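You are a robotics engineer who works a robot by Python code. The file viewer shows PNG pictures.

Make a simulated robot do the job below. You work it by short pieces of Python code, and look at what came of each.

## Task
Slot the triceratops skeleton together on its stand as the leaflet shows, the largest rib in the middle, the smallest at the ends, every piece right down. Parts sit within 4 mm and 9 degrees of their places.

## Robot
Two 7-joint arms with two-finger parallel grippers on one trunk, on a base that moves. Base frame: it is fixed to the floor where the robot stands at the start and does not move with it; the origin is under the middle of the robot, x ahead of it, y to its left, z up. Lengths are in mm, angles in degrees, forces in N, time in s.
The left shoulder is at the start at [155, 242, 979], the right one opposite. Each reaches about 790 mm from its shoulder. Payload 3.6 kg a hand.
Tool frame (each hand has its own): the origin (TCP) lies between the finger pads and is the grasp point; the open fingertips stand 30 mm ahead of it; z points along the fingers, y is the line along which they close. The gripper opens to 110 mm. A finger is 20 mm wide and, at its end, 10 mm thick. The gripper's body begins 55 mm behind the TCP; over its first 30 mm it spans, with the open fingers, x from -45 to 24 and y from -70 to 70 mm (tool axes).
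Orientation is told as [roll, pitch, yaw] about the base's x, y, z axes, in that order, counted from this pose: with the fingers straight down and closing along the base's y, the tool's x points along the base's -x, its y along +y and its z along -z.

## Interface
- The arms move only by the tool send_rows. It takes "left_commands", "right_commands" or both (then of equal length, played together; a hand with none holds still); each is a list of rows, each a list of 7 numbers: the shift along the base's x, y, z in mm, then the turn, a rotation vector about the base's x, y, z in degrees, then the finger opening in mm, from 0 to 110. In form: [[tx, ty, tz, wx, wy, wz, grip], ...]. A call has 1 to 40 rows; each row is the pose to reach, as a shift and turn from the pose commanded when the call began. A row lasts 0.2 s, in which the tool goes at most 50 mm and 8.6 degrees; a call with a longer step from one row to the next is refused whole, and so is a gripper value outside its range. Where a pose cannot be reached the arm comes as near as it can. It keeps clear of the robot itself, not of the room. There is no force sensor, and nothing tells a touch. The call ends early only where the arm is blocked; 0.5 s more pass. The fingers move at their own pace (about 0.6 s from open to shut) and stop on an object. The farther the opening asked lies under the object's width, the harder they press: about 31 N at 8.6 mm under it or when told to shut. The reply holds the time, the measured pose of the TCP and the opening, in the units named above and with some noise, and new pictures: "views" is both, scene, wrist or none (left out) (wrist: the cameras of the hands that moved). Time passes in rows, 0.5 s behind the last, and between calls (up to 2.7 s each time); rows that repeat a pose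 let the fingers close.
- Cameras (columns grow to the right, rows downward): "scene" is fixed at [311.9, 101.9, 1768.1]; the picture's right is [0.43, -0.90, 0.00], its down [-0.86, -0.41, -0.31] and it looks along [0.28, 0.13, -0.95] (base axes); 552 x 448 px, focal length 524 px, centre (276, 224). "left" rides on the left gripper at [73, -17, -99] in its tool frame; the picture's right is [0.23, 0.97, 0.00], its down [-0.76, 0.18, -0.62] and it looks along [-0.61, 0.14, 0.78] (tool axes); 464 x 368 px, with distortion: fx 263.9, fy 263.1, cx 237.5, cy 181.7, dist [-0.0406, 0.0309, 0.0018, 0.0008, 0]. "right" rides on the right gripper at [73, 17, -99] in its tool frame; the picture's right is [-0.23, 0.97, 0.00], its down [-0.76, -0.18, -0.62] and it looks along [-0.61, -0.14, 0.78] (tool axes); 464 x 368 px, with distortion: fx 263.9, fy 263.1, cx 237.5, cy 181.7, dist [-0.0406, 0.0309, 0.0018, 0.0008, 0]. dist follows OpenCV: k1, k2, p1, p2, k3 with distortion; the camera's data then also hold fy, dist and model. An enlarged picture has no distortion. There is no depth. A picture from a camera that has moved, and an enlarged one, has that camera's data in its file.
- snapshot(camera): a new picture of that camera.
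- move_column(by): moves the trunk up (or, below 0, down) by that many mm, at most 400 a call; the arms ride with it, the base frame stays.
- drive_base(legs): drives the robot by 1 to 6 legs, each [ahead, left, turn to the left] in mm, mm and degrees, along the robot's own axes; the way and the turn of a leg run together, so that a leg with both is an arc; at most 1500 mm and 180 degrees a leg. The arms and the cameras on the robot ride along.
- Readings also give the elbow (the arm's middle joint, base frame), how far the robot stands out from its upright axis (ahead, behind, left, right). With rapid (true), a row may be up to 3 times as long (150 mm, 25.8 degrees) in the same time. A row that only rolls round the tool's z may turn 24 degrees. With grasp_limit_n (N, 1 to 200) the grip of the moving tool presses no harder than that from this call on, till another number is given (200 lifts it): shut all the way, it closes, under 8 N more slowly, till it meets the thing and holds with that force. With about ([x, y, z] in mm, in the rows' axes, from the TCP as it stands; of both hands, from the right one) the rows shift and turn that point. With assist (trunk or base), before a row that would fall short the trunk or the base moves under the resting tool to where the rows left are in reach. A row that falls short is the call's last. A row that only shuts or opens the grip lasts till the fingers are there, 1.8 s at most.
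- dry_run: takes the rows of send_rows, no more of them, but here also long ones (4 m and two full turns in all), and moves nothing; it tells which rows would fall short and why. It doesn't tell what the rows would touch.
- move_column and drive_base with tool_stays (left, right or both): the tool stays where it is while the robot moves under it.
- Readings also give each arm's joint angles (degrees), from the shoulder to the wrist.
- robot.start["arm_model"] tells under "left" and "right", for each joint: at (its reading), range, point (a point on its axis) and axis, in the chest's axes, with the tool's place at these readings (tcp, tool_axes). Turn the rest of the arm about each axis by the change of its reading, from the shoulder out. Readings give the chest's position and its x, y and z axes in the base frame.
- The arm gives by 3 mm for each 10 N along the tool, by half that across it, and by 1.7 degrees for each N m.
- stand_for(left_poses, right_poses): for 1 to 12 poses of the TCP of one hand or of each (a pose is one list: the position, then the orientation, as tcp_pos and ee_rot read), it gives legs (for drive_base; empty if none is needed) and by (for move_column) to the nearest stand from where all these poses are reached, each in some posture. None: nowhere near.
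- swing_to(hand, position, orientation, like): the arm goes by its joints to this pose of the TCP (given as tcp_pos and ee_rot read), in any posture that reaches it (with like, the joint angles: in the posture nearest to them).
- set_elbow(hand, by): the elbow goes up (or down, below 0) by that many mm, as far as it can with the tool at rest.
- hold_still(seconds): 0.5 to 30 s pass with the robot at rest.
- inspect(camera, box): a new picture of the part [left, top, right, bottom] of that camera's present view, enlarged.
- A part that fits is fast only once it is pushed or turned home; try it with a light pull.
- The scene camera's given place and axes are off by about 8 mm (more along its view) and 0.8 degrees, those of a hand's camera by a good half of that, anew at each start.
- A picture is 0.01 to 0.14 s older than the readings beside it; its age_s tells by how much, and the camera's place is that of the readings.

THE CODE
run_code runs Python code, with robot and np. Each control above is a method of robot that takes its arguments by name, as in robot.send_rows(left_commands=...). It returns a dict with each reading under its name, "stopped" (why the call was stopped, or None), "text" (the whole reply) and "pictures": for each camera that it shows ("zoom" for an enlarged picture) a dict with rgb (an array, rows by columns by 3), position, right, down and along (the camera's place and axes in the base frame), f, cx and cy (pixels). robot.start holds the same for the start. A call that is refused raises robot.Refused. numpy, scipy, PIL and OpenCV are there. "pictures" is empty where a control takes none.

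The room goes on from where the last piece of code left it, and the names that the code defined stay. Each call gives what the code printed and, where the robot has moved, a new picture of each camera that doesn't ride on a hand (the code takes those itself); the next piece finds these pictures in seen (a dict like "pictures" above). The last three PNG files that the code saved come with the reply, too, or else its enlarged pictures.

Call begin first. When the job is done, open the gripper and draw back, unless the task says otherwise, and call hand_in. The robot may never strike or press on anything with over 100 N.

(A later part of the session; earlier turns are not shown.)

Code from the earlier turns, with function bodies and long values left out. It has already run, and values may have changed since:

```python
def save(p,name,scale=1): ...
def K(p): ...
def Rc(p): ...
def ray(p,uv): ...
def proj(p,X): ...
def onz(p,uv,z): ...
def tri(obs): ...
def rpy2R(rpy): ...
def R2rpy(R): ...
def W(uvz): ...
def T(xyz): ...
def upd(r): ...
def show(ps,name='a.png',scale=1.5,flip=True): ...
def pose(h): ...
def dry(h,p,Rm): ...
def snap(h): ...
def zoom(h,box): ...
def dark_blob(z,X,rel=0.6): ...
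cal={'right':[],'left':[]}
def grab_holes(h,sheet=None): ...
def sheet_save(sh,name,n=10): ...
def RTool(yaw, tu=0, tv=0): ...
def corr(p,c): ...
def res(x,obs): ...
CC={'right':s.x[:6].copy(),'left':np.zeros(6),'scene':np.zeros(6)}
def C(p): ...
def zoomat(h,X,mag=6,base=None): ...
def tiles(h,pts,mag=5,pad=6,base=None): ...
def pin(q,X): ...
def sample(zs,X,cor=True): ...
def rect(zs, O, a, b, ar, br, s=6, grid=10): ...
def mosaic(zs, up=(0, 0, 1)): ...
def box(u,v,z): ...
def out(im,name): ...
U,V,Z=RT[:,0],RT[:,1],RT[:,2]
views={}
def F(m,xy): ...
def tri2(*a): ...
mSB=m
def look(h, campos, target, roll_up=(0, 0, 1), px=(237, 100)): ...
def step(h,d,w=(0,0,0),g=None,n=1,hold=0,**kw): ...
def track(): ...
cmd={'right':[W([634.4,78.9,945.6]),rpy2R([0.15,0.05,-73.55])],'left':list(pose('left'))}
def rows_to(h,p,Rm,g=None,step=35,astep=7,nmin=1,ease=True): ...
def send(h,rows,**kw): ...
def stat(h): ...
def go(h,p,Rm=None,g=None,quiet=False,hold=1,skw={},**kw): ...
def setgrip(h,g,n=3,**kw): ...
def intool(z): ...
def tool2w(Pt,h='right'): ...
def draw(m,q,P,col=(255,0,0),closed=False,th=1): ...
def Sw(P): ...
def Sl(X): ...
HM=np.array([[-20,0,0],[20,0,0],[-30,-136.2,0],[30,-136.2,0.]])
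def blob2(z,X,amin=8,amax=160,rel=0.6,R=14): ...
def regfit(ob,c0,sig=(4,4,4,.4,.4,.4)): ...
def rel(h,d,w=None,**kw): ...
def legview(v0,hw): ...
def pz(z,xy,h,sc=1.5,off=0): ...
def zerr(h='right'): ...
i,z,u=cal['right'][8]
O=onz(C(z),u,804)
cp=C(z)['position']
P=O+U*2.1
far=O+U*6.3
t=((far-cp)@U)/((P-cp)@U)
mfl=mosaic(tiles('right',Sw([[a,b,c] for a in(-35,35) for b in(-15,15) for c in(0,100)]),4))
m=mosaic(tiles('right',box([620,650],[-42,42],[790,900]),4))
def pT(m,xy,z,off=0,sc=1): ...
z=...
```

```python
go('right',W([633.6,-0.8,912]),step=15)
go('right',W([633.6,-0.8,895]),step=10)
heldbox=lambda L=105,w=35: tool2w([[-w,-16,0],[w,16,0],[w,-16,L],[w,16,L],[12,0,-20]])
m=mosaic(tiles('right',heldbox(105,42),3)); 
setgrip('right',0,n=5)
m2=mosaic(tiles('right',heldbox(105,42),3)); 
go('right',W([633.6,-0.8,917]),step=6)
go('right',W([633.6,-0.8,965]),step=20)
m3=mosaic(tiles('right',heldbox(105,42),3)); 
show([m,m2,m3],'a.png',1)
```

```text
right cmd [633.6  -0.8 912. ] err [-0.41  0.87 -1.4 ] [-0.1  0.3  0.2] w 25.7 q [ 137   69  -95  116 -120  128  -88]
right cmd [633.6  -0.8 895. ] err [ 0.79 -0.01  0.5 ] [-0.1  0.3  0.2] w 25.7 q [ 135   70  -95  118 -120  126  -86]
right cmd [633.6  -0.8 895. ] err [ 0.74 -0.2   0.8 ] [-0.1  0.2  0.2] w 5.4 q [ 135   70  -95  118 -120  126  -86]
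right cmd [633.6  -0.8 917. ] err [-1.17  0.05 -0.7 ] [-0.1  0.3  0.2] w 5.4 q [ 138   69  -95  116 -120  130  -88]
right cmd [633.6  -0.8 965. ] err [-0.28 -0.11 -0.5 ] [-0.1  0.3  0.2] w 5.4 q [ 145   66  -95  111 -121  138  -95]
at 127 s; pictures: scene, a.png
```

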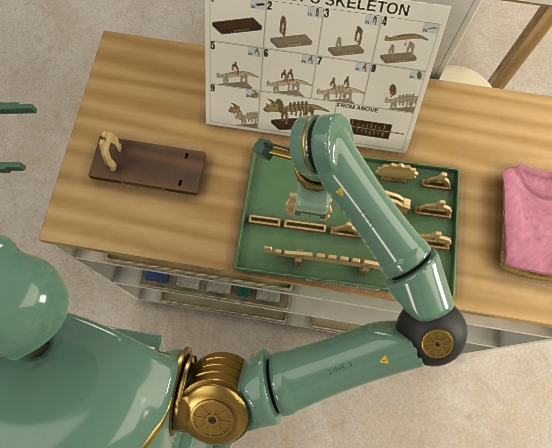

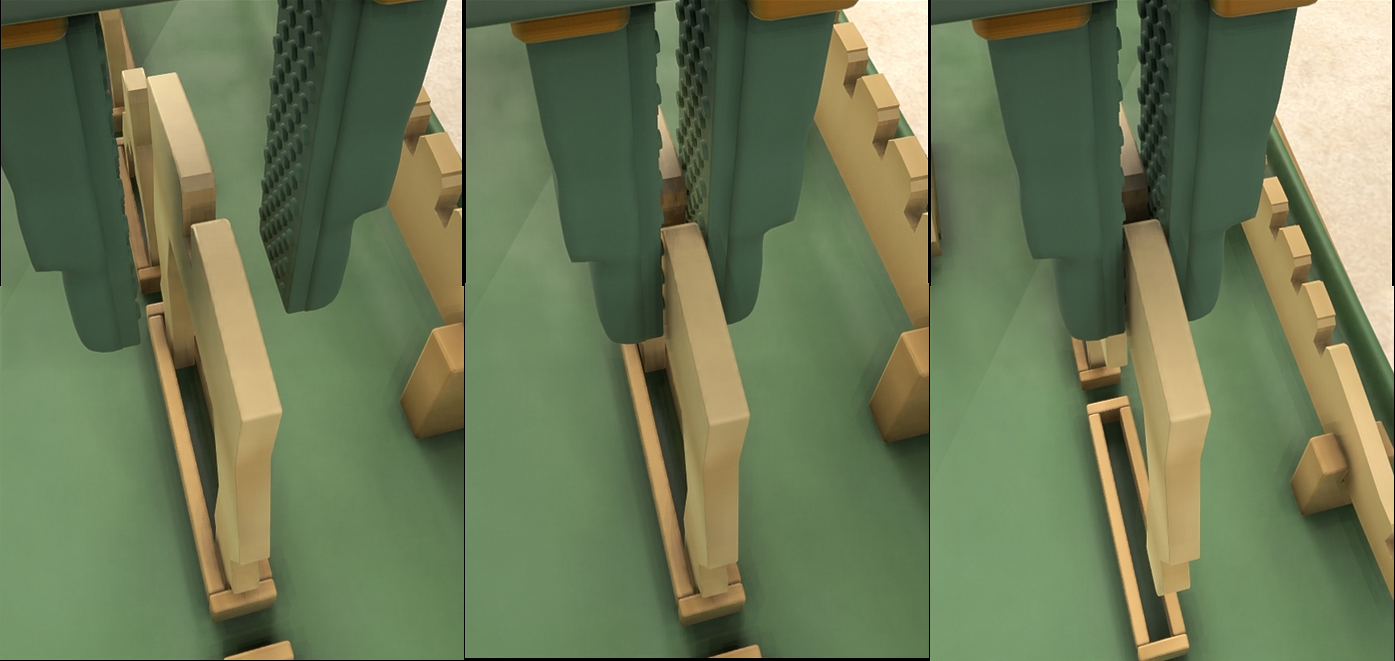

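```python
ppL,RmL=look('left',W([665,630,925]),W([711,290,850]),Z)
print(T(ppL),dry('left',ppL,RmL))
go('left',ppL,RmL)
go('right',W([670,150,965]),RTool(-45))
go('right',Sw([0.8,-135.4,140]),RTool(-0.6,0.3,0))
upd(robot.hold_still(seconds=0.5))
ob=[]
for i in (2,3):
    z=zoomat('left',Sw(HM[i]),6); b=blob2(z,Sw(HM[i]),R=9); print(b and b[:3]); 
    if b: ob.append((i,z,b[1]))
ml=mosaic(tiles('left',box([660,760],[256,392],[790,950]),4)); out(ml['rgb'],'b.png')
m2=mosaic(tiles('right',heldbox(140,42),3)); show([m2],'a.png',1.2)
```

```text
[671.42 520.23 867.31] every row is in reach
left cmd [671.42 520.23 867.31] err [-0.47  1.29 -0.21] [-0.21 -0.31 -0.16] w 110.0 q [ -44  116   32  113   28   64 -166]
right cmd [670. 150. 965.] err [-0.19 -0.27 -0.4 ] [-0.49 -0.21 -0.  ] w 5.4 q [ 139   41  -90  105 -111  126 -114]
right cmd [710.38 257.   944.  ] err [ 1.02 -1.01 -0.5 ] [-0.2 -0.4 -0.1] w 5.4 q [ 136   22  -93   89 -108  117 -150]
(np.float64(1.508257616797221), array([228.03, 191.66]), np.float64(28.866968068714627))
(np.float64(1.1703093546479686), array([231.59, 192.01]), np.float64(30.621810423332214))
at 134 s; pictures: scene, b.png, a.png
```

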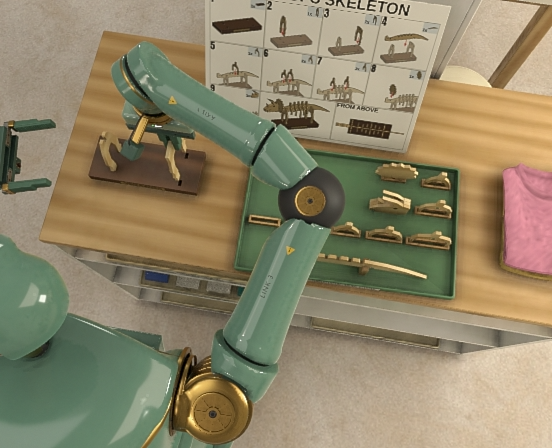

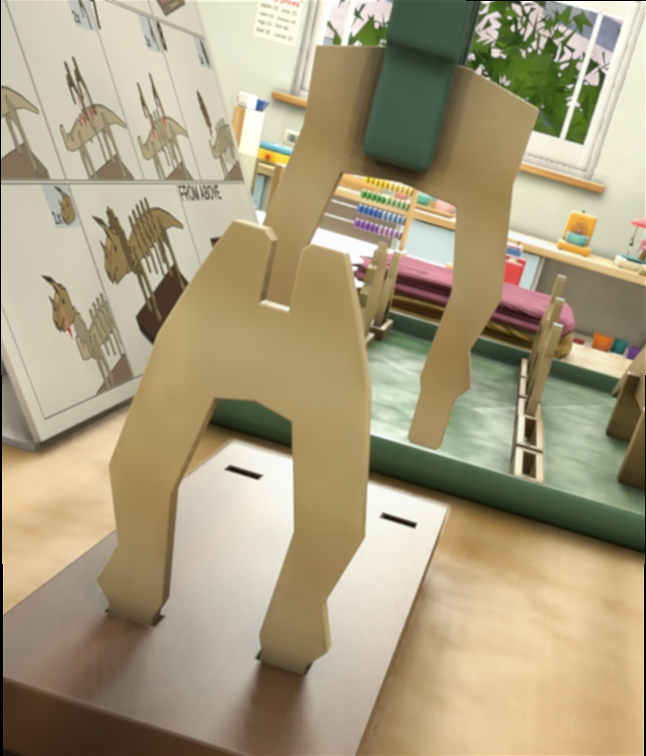

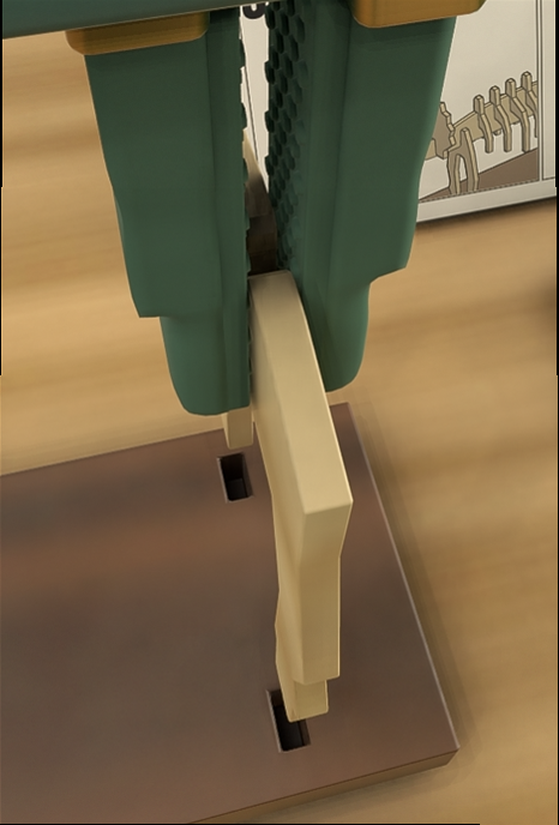

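```python
CC['left']=regfit(ob,CC['left'],sig=(2,2,2,.2,.2,.2))
rel('right',[0,0,-24],step=8,hold=2)
zs=legview(-136.2,30)
```

```text
reg [ 0.98  4.39  3.98  0.27 -0.16  0.54] res [ 0.03 -0.08 -0.03  0.08]
right cmd [710.38 257.   920.  ] err [0.14 0.61 0.  ] [-0.2 -0.4 -0.1] w 5.4 q [ 133   22  -94   92 -109  115 -148]
at 135 s; pictures: scene, a.png, b.png
```

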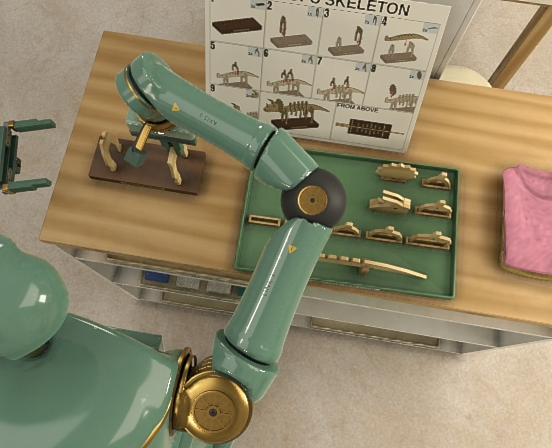

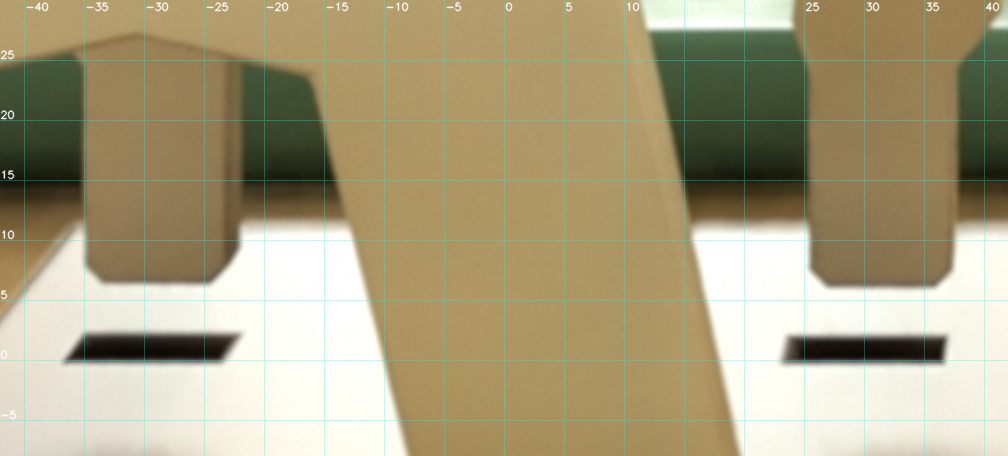

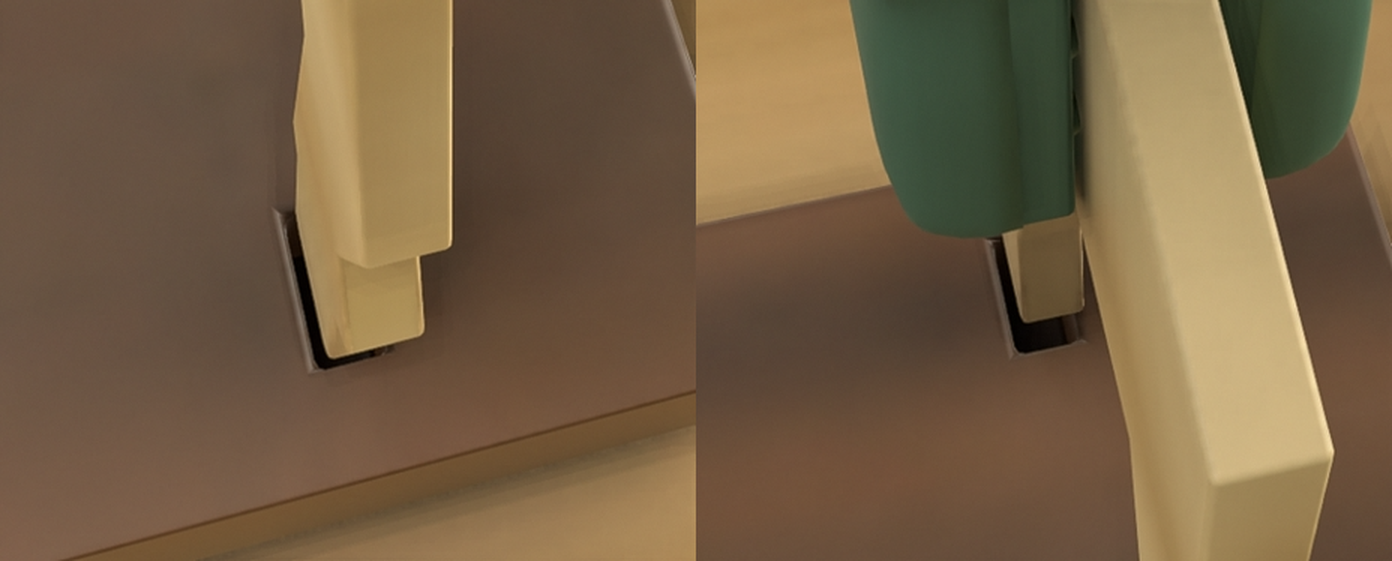

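```python
print('near tab',pz(zs[0],(329,358),7.8))
print('near hole',pz(zs[0],(310,375),0),pz(zs[0],(395,355),0),pz(zs[0],(272,209),0))
print('far tab',pz(zs[1],(1023,323),7.8,off=696),pz(zs[1],(1084,311),7.8,off=696))
print('far hole',pz(zs[1],(1008,360),0,off=696),pz(zs[1],(1086,343),0,off=696),pz(zs[1],(983,241),0,off=696))
```

```text
near tab [ -36.28 -132.91    7.8 ]
near hole [ -35.74 -131.51    0.  ] [ -35.91 -138.84    0.  ] [ -22.29 -131.35    0.  ]
far tab [  23.61 -132.97    7.8 ] [  23.48 -138.85    7.8 ]
far hole [  23.83 -131.24    0.  ] [  23.81 -138.98    0.  ] [  36.89 -131.31    0.  ]
at 135 s; pictures: none, as the robot has not moved
```

```python
rel('right',[1.2,0.7,-4.5],step=2,hold=2)
rel('right',[0,0,-4.5],step=1.5,hold=2)
zs=legview(-136.2,30)
```

```text
right cmd [711.59 257.69 915.5 ] err [-0.05 -0.17 -1.6 ] [-0.2 -0.4 -0.1] w 5.4 q [ 133   22  -94   92 -109  114 -148]
right cmd [711.59 257.69 911.  ] err [-0.37 -0.18  3.7 ] [-0.3 -0.3 -0.1] w 5.4 q [ 133   22  -94   91 -109  114 -148]
at 138 s; pictures: scene, a.png, b.png
```

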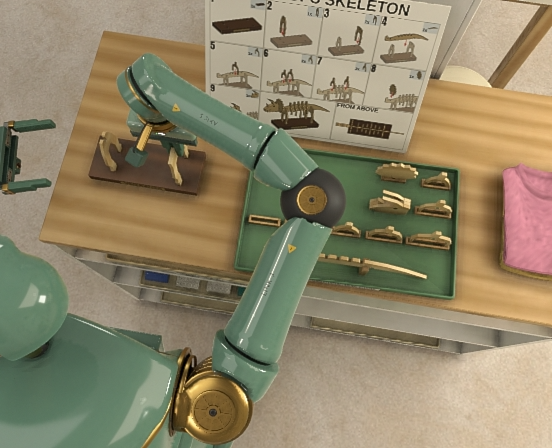

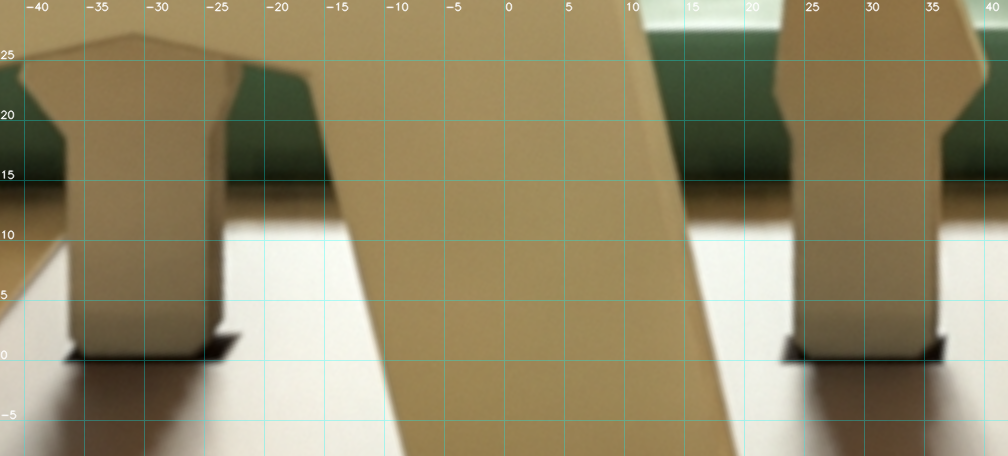

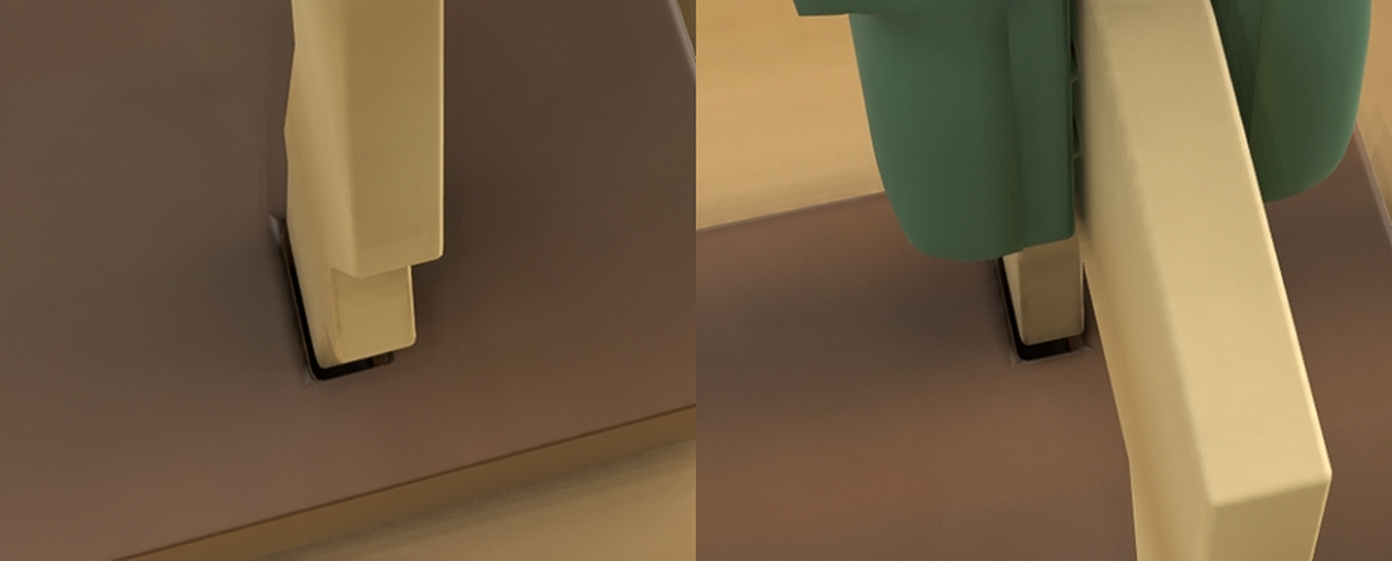

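```python
nv=0
for k in range(5):
    rel('right',[0,0.7,0],hold=1); nv+=0.7
    if zerr()<1.3: break
zs=legview(-136.2,30)
```

```text
right cmd [711.6  258.39 911.  ] err [-0.34 -0.78  3.7 ] [-0.3 -0.3 -0.1] w 5.4 q [ 133   22  -94   91 -109  114 -148]
right cmd [711.6  259.09 911.  ] err [-1.06 -1.07  2.7 ] [-0.5 -0.4 -0.1] w 5.4 q [ 133   22  -94   92 -109  114 -147]
right cmd [711.61 259.79 911.  ] err [ 0.42 -0.96 -0.4 ] [-0.5 -0.5  0.1] w 5.4 q [ 132   22  -94   92 -110  114 -147]
at 140 s; pictures: scene, a.png, b.png
```

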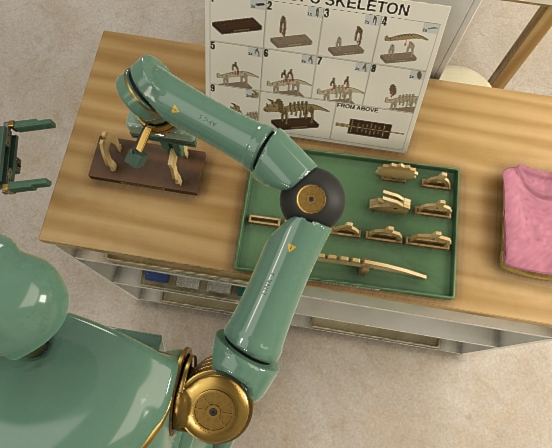

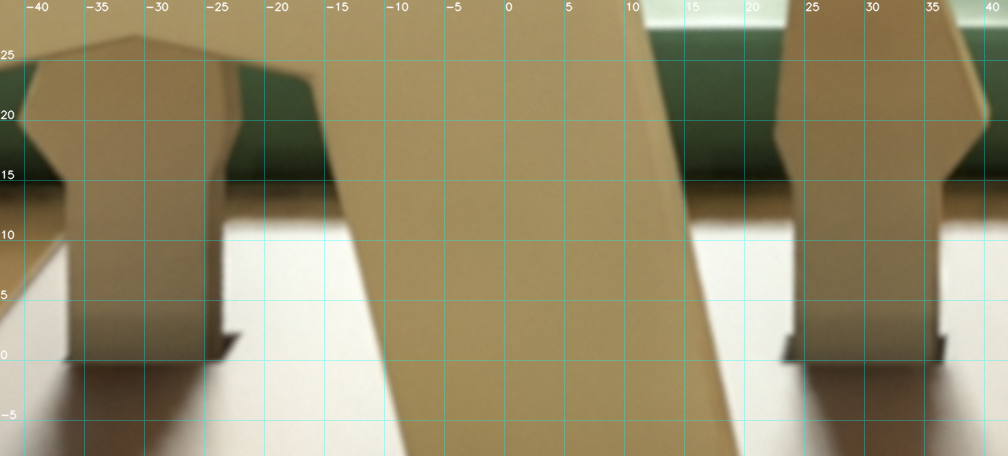

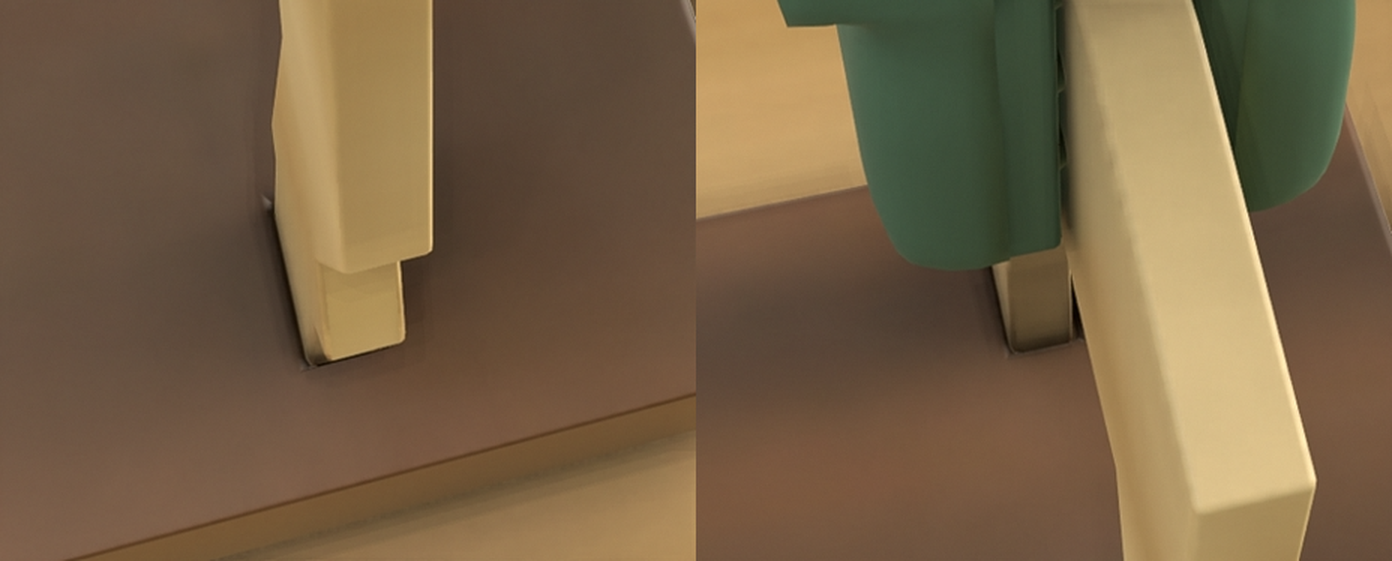

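```python
rel('right',[0,-1.6,-2],step=1.5)
for k in range(9):
    rel('right',[0,0,-2.5],step=1.5)
    if zerr()>7: break
zs=legview(-136.2,30)
```

```text
right cmd [711.59 258.19 909.  ] err [0.58 0.08 0.1 ] [-0.2 -0.3 -0. ] w 5.4 q [ 132   22  -94   92 -109  114 -147]
right cmd [711.59 258.19 906.5 ] err [-0.81  1.01  0.7 ] [-0.2 -0.4 -0.1] w 5.4 q [ 132   22  -94   92 -110  113 -147]
right cmd [711.59 258.19 904.  ] err [-1.02  0.66 -0.1 ] [-0.2 -0.3 -0. ] w 5.4 q [ 132   22  -94   92 -110  113 -146]
right cmd [711.59 258.19 901.5 ] err [-0.23  2.61  1.2 ] [-0.2 -0.3 -0. ] w 5.4 q [ 131   22  -94   93 -110  113 -146]
right cmd [711.59 258.19 899.  ] err [0.66 0.68 0.3 ] [-0.2 -0.3 -0. ] w 5.4 q [ 131   22  -94   93 -110  112 -146]
right cmd [711.59 258.19 896.5 ] err [-0.38 -0.36  2.5 ] [-0.2 -0.3 -0. ] w 5.4 q [ 131   22  -94   93 -110  112 -146]
right cmd [711.59 258.19 894.  ] err [-0.35 -0.27  5.  ] [-0.3 -0.2 -0. ] w 5.4 q [ 131   22  -94   93 -110  112 -146]
right cmd [711.59 258.19 891.5 ] err [-0.54 -0.21  7.5 ] [-0.2 -0.3 -0. ] w 5.4 q [ 131   22  -94   93 -110  112 -146]
at 149 s; pictures: scene, a.png, b.png
```

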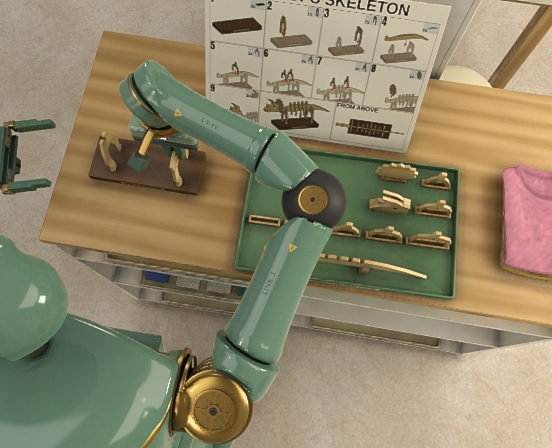

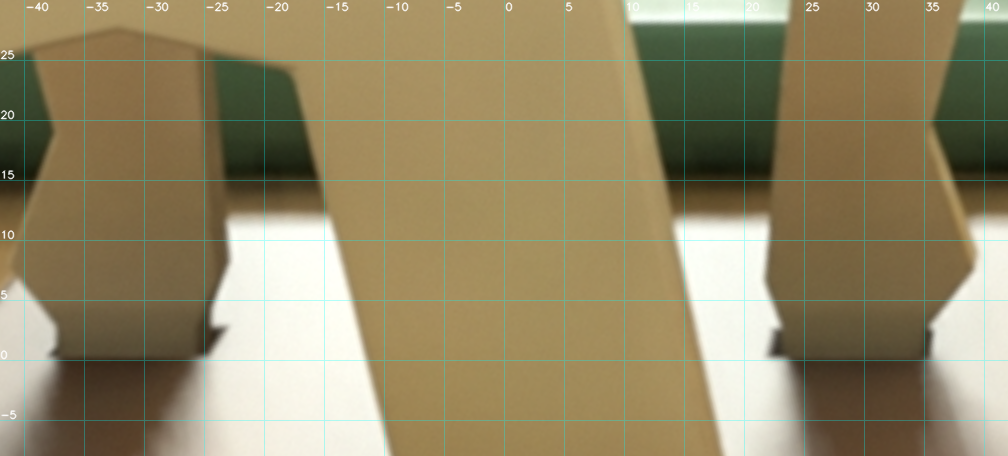

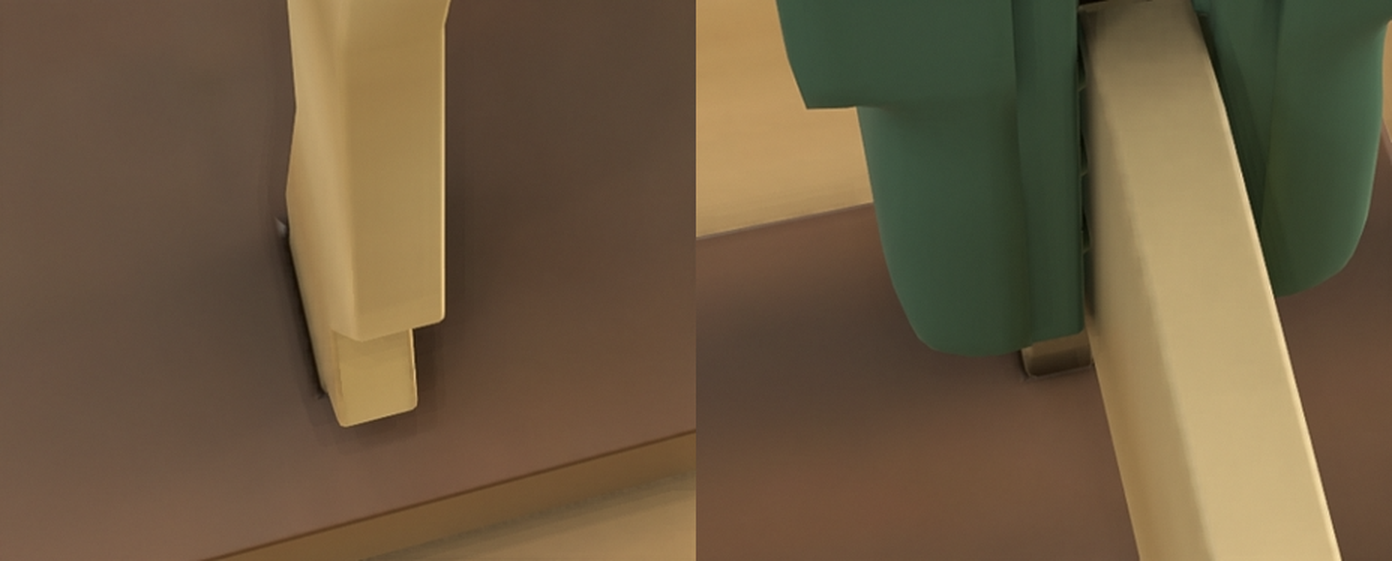

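```python
rel('right',[0,0,7],step=3)
setgrip('right',26)
rel('right',[0,0,60],step=20)
go('right',W([560,60,960]),RTool(-20),g=110)
go('right',W([515,-50,925]),RTool(-20))
upd(robot.hold_still(seconds=0.5))
views['spC']=tiles('right',box([560,570],[-240,80],[790,850]),4)
mSC=mosaic(views['spC']); print(mSC['rgb'].shape); out(mSC['rgb'][::-1,::-1],'a.png')
```

```text
right cmd [711.59 258.19 898.5 ] err [-0.45 -0.24  0.7 ] [-0.3 -0.3 -0. ] w 5.4 q [ 131   22  -94   93 -110  112 -146]
right cmd [711.59 258.19 898.5 ] err [-0.2  -0.11  0.9 ] [-0.3 -0.3 -0. ] w 26.0 q [ 131   22  -94   93 -110  112 -146]
right cmd [711.59 258.19 958.5 ] err [-1.05 -0.17  1.4 ] [-0.2 -0.3 -0. ] w 26.0 q [ 138   21  -94   88 -106  118 -152]
right cmd [560.  60. 960.] err [-0.3   0.74 -0.8 ] [-0.35 -0.09  0.2 ] w 109.9 q [ 147   66  -91  129 -108  132 -141]
right cmd [515. -50. 925.] err [0.06 0.16 0.6 ] [-0.1  -0.28  0.3 ] w 109.9 q [ 127   91  -72  134 -127  148 -173]
(863, 1436, 3)
at 158 s; pictures: scene, a.png
```

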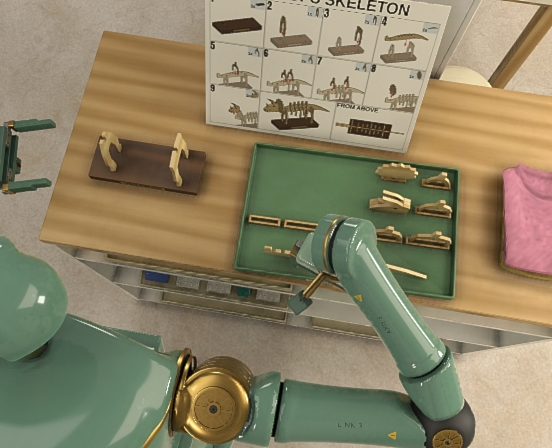

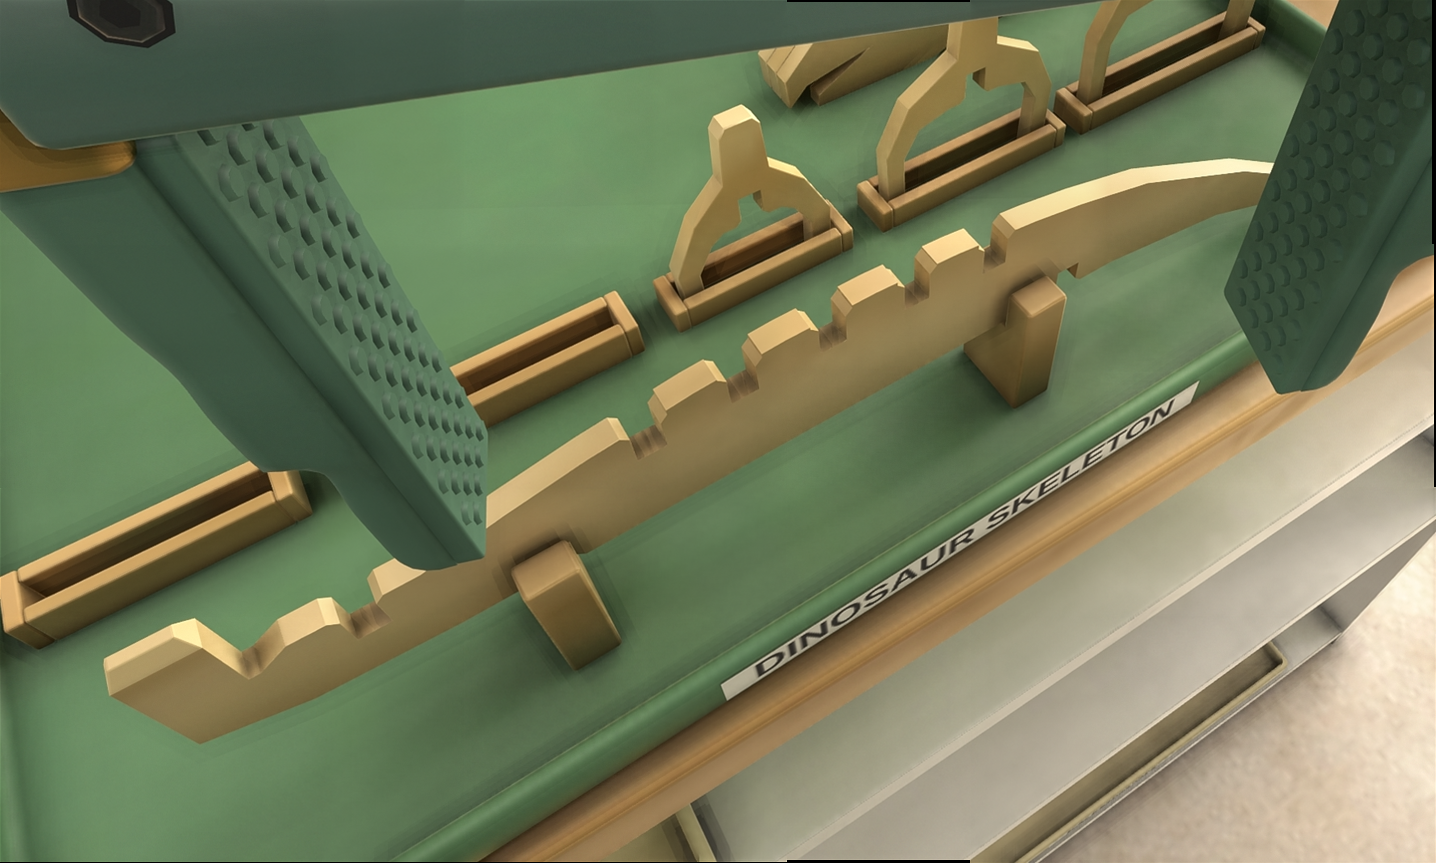

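```python
go('right',W([545,-55,940]),RTool(-55),g=40)
go('right',W([567,-60,915]),RTool(-90),g=40)
upd(robot.hold_still(seconds=0.5))
views['spD']=tiles('right',box([555,580],[-200,80],[800,860]),4)
mSD=mosaic(views['spD']); print(mSD['rgb'].shape); out(mSD['rgb'][::-1,::-1],'a.png')
for n,a,b in [('nose',(130,517),(201,743)),('nosetop',(98,461),(110,695)),('s1',(484,313),(638,459)),('s2',(561,272),(731,401)),('s3',(634,235),(823,349)),('s4',(705,202),(908,306))]:
    print(n,tri2(mSB,a,mSC,b))
```

```text
right cmd [545. -55. 940.] err [ 1.59 -0.   -0.7 ] [-0.06  0.08  0.4 ] w 40.5 q [ 125   86  -70  127 -133  154 -144]
right cmd [567. -60. 915.] err [ 0.82 -0.77 -0.1 ] [-0.2  0.3 -0. ] w 40.5 q [ 117   85  -68  125 -132  145 -105]
(1060, 825, 3)
nose (array([561.57,  66.52, 825.59]), [0.4, 0.4])
nosetop (array([561.82,  66.52, 853.13]), [0.51, 0.51])
s1 (array([561.81, -22.17, 842.3 ]), [0.38, 0.38])
s2 (array([562.2 , -43.17, 844.51]), [0.17, 0.17])
s3 (array([564.13, -65.67, 842.81]), [0.08, 0.08])
s4 (array([563.79, -86.87, 843.33]), [0.25, 0.25])
at 162 s; pictures: scene, a.png
```

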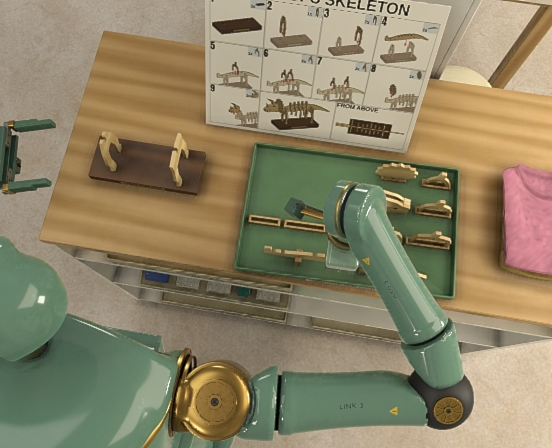

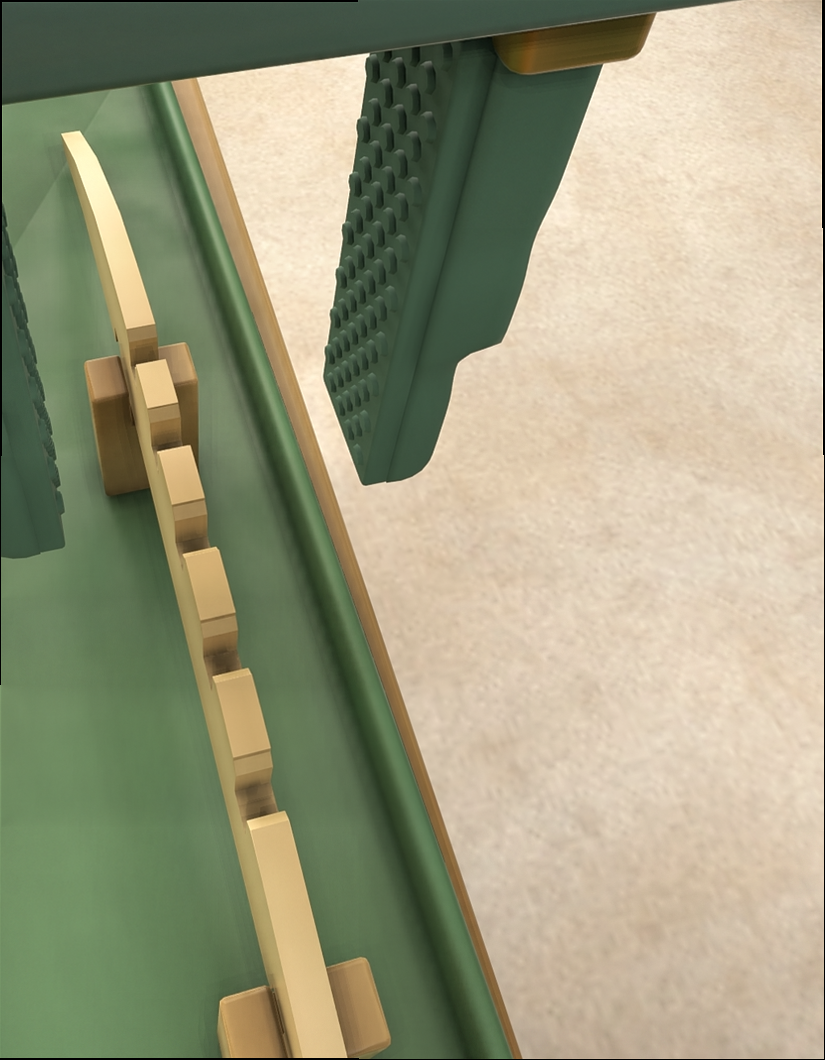

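```python
for xy,z in [((247,820),853),((286,812),853),((213,677),855),((248,669),855),((135,365),856),((165,360),856),((62,134),825),((80,131),825),((291,1055),845),((345,1050),845)]:
    print(pT(mSD,xy,z))
a=rect(views['spC'],W([563,0,0]),-V,Z,(-80,200),(800,870),5); 
b=rect(views['spB'],W([563,0,0]),-V,Z,(-80,200),(800,870),5); out(np.vstack([a,b]),'a.png')
```

```text
[569.16 -20.84 853.  ]
[563.41 -20.61 853.  ]
[569.43 -41.41 855.  ]
[563.87 -41.41 855.  ]
[ 570.5  -102.04  856.  ]
[ 564.77 -101.93  856.  ]
[ 573.42 -205.79  825.  ]
[ 568.48 -205.92  825.  ]
[569.88   6.96 845.  ]
[562.69   8.07 845.  ]
at 162 s; pictures: a.png
```

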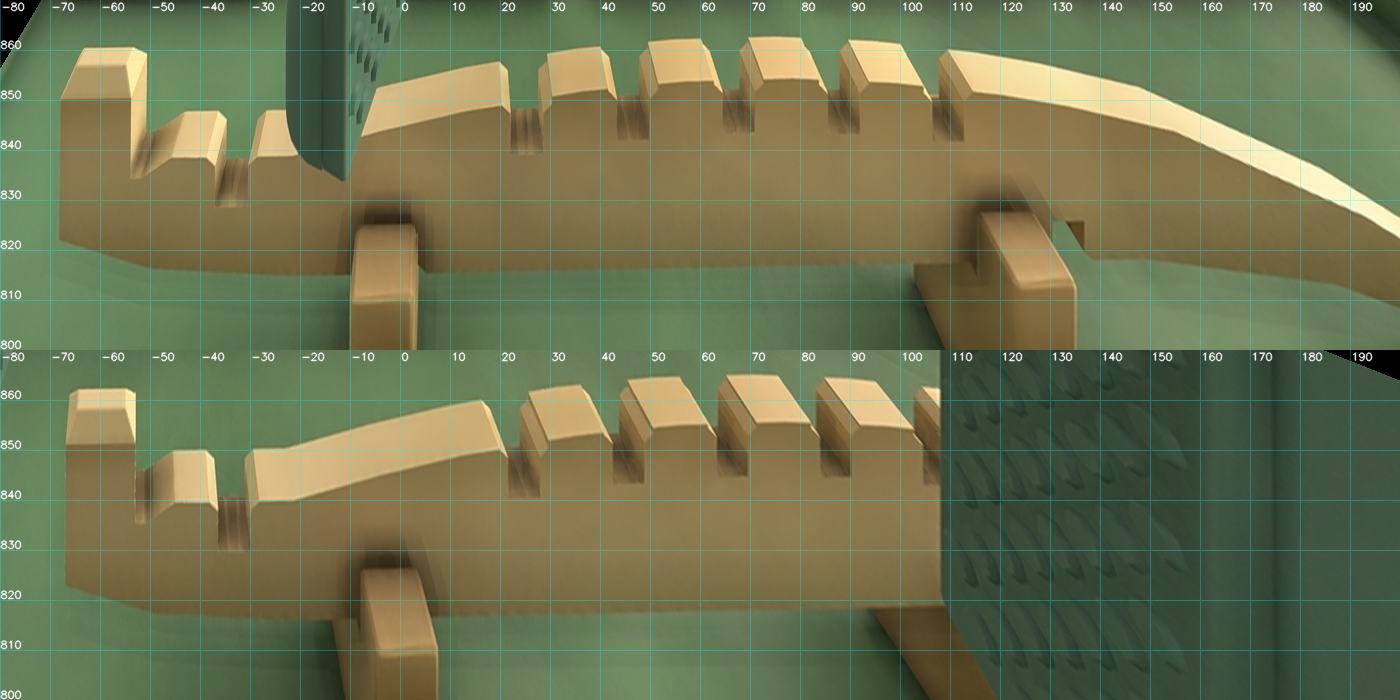

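```python
go('right',W([567.4,-65.5,875]),RTool(-89),g=26,step=15)
go('right',W([567.4,-65.5,853]),step=10)
spbox=lambda: tool2w([[-100,-16,0],[100,16,0],[-100,-16,40],[100,16,40]])
m=mosaic(tiles('right',spbox(),3)); 
setgrip('right',0,n=5)
m2=mosaic(tiles('right',spbox(),3)); 
go('right',W([567.4,-65.5,875]),step=6)
m3=mosaic(tiles('right',spbox(),3)); 
show([m,m2,m3],'a.png',1)
```

```text
right cmd [567.4 -65.5 875. ] err [ 0.6  -0.65  0.4 ] [-0.31  0.29  0.1 ] w 26.3 q [ 111   88  -70  127 -128  133 -100]
right cmd [567.4 -65.5 853. ] err [-1.41  0.99  0.2 ] [-0.31  0.29  0.1 ] w 26.3 q [ 108   89  -72  128 -126  126  -96]
right cmd [567.4 -65.5 853. ] err [ 0.38  0.36 -0.2 ] [-0.31  0.29  0.1 ] w 5.7 q [ 108   89  -72  128 -126  126  -96]
right cmd [567.4 -65.5 875. ] err [ 1.17  0.54 -0.6 ] [-0.31  0.29  0.1 ] w 5.7 q [ 110   88  -69  127 -128  133 -100]
at 167 s; pictures: scene, a.png
```

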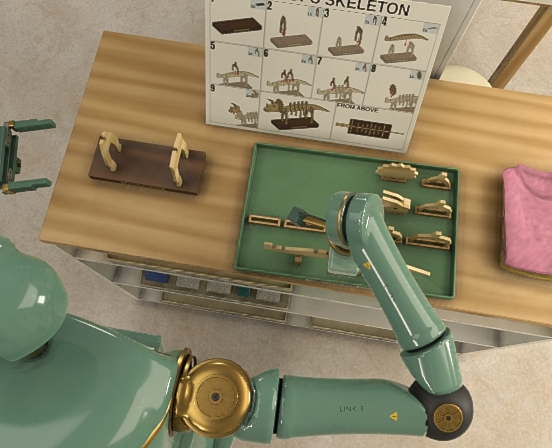

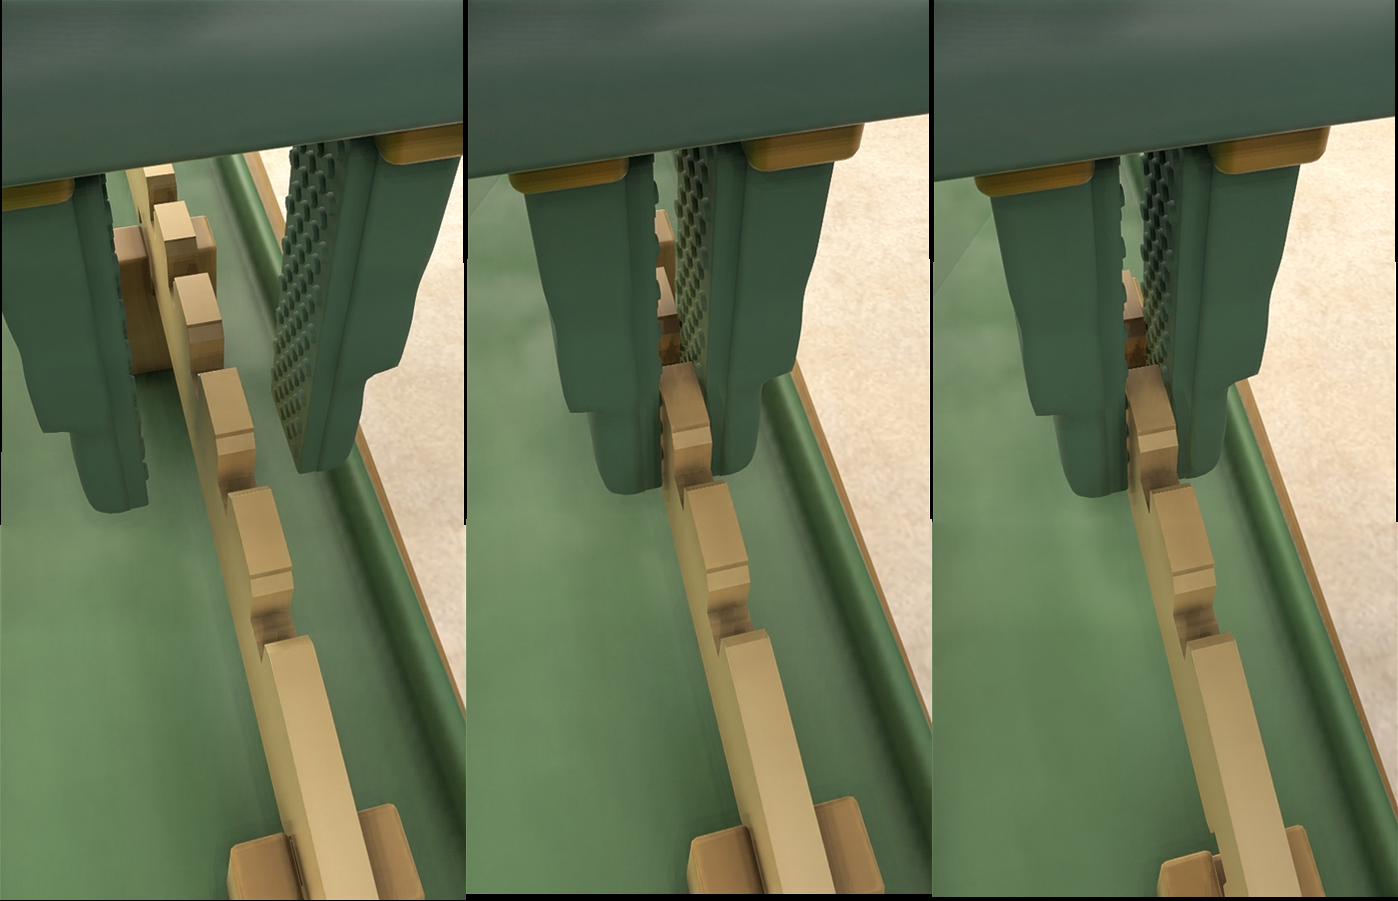

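```python
go('right',W([575,-60,960]),step=20)
for cp in [[520,520,935],[500,480,935],[540,580,935]]:
    pp,Rm=look('left',W(cp),W([711,340,890]),-Z,px=(237,150))
    print(T(pp),R2rpy(Rm),T(Rm[:,2]),dry('left',pp,Rm))
    pp,Rm=look('left',W(cp),W([711,340,890]),V-U*0.,px=(237,120))
    print(T(pp),R2rpy(Rm),T(Rm[:,2]),dry('left',pp,Rm))
print(dry('right',Sw([0,-68,150]),RTool(-90.6)))
```

```text
right cmd [575. -60. 960.] err [ 0.34 -0.39 -1.3 ] [-0.31  0.29  0.1 ] w 5.7 q [ 128   80  -74  119 -141  160 -118]
[612.31 437.5  925.4 ] [ -7.88 -49.54 -26.8 ] [ 0.45 -0.62 -0.64] every row is in reach
[592.46 419.7  924.58] [ 71.32  -4.05 -90.97] [ 0.9  -0.31 -0.32] left hand would fall short: row 7, 8, 9, 10, 11, 12, 13, 14, 15, 16, 17, 18, 19 (row 7: joint 1, 7 at its end (1 is at the shoulder); short by 6.0 mm and 3.0 degrees; the last pose is in reach with the trunk moved by 150.0 mm; with assist the robot looks for a place from which the rows are in reach)
[604.88 414.33 924.65] [ -7.88 -49.2  -17.06] [ 0.55 -0.53 -0.65] left hand would fall short: row 24, 25, 26 (row 24: joint 4 at its end (1 is at the shoulder); short by 6.0 mm and 7.0 degrees; the last pose is in reach with the trunk moved by 100.0 mm; with assist the robot looks for a place from which the rows are in reach)
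[587.95 393.19 922.86] [ 72.04  -1.74 -81.69] [ 0.94 -0.14 -0.31] left hand would fall short: row 6, 7, 8, 9, 10, 11, 12, 13, 14, 15, 16, 17, 18, 19 (row 6: joint 1, 7 at its end (1 is at the shoulder); short by 9.0 mm and 6.0 degrees; the last pose is in reach with the trunk moved by 150.0 mm; with assist the robot looks for a place from which the rows are in reach)
[614.56 480.98 927.67] [ -7.88 -50.59 -38.03] [ 0.33 -0.7  -0.63] left hand would fall short: row 14, 15, 16, 17, 18, 19, 20, 21, 22, 23, 24, 25, 26, 27 (row 14: joint 1, 7 at its end (1 is at the shoulder); short by 1.0 mm and 4.0 degrees; another posture of the arm reaches the last pose; with assist the robot looks for a place from which the rows are in reach)
[592.19 467.55 927.96] [  70.99   -7.09 -101.7 ] [ 0.81 -0.48 -0.32] left hand would fall short: row 10, 11, 12, 13, 14, 15, 16, 17, 18 (row 10: joint 4, 7 at its end (1 is at the shoulder); short by 10.0 mm and 8.0 degrees; the last pose is in reach with the trunk moved by 150.0 mm; with assist the robot looks for a place from which the rows are in reach)
every row is in reach
at 170 s; pictures: scene
```

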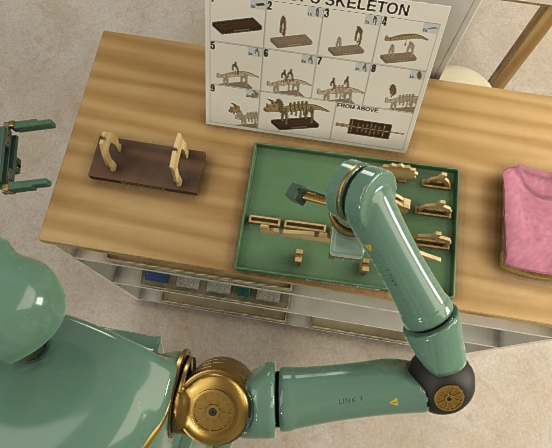

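```python
ppL2,RmL2=look('left',W([510,525,940]),W([711,340,890]),-Z,px=(237,140))
go('left',W([640,530,930]))
d=dry('left',W([605,470,960]),RmL2); print(d)
if 'every row' in d:
    go('left',W([605,470,960]),RmL2)
    go('left',ppL2,RmL2)
    upd(robot.hold_still(seconds=0.5))
    show([snap('left')],'a.png',2)
```

```text
left cmd [640. 530. 930.] err [-0.02  1.73  0.5 ] [-0.01 -0.26 -0.16] w 110.0 q [ -29  104   30  122   20   54 -147]
every row is in reach
left cmd [605. 470. 960.] err [2.11 2.53 1.5 ] [-0.32  1.71  0.16] w 110.0 q [   4  120   37  144  -88   32 -156]
left cmd [604.15 444.31 933.5 ] err [ 5.07 22.7  23.7 ] [-0.32  1.71  0.26] w 110.0 q [   2  121   37  144  -91   30 -152]
at 178 s; pictures: scene, a.png
```

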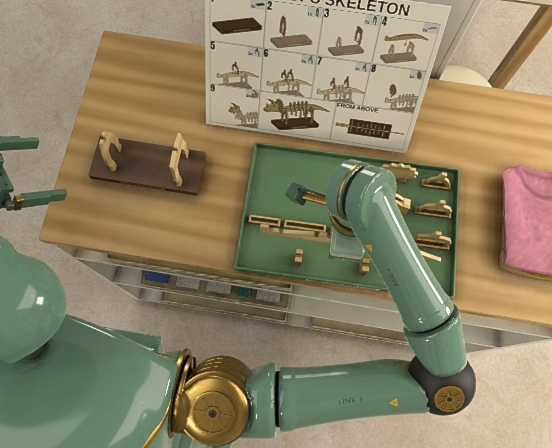

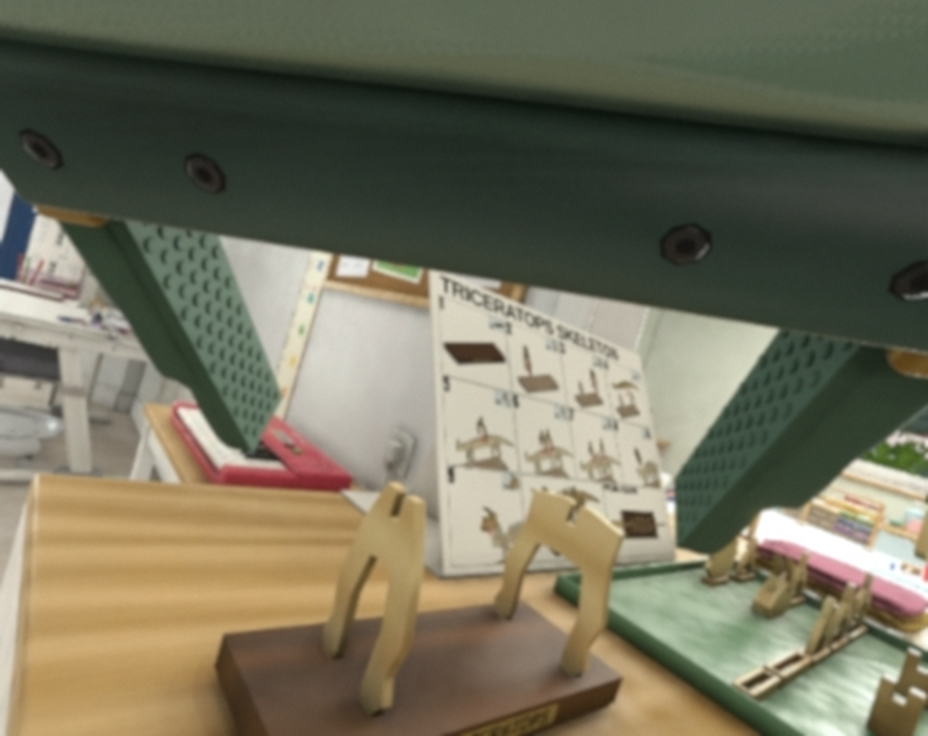

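```python
cmd['left']=list(pose('left'))
r=rel('left',[6,0,0]); print(r['text'][:200])
go('right',W([640,120,960]),RTool(-90.3))
go('right',Sw([0.8,-68,150]),RTool(-90.6))
upd(robot.hold_still(seconds=0.5)); stat('left')
ml=mosaic(tiles('left',Sw([[0,b,c] for b in(70,-160) for c in(60,170)]),4)); out(ml['rgb'][::-1,::-1],'b.png')
m=mosaic(tiles('right',Sw([[a,b,c] for a in(-30,30) for b in(30,-140) for c in(90,150)]),4)); show([m],'a.png',1)
```

```text
left cmd [614.86 467.47 957.3 ] err [-0.72  1.   -0.1 ] [-0.03  0.16 -0.15] w 110.0 q [   2  122   37  143  -90   30 -153]
t: 178.4
left_tcp_pos: [455.8, 623.6, 957.2]
left_ee_rot: [-9.6, -49.8, -24.2]
left_width: 110.0
left_joint angles: [1.5, 122.0, 37.4, 142.9, -90.4, 29.9, -152.7]
left_elbow: [135.0, 900.2, 1139.5]
ri
right cmd [640. 120. 960.] err [ 0.63  0.93 -1.  ] [-0.3  0.1  0.3] w 5.7 q [ 124   47  -72  113 -128  144  -77]
right cmd [711.09 324.4  954.  ] err [-0.14  0.15  0.2 ] [-0.3  0.1  0.6] w 5.7 q [ 125    8  -76   78 -133  138  -69]
left cmd [614.86 467.47 957.3 ] err [-0.43  0.92 -0.4 ] [-0.11 -0.03  0.02] w 110.0 q [   2  122   38  143  -90   31 -153]
at 183 s; pictures: scene, b.png, a.png
```

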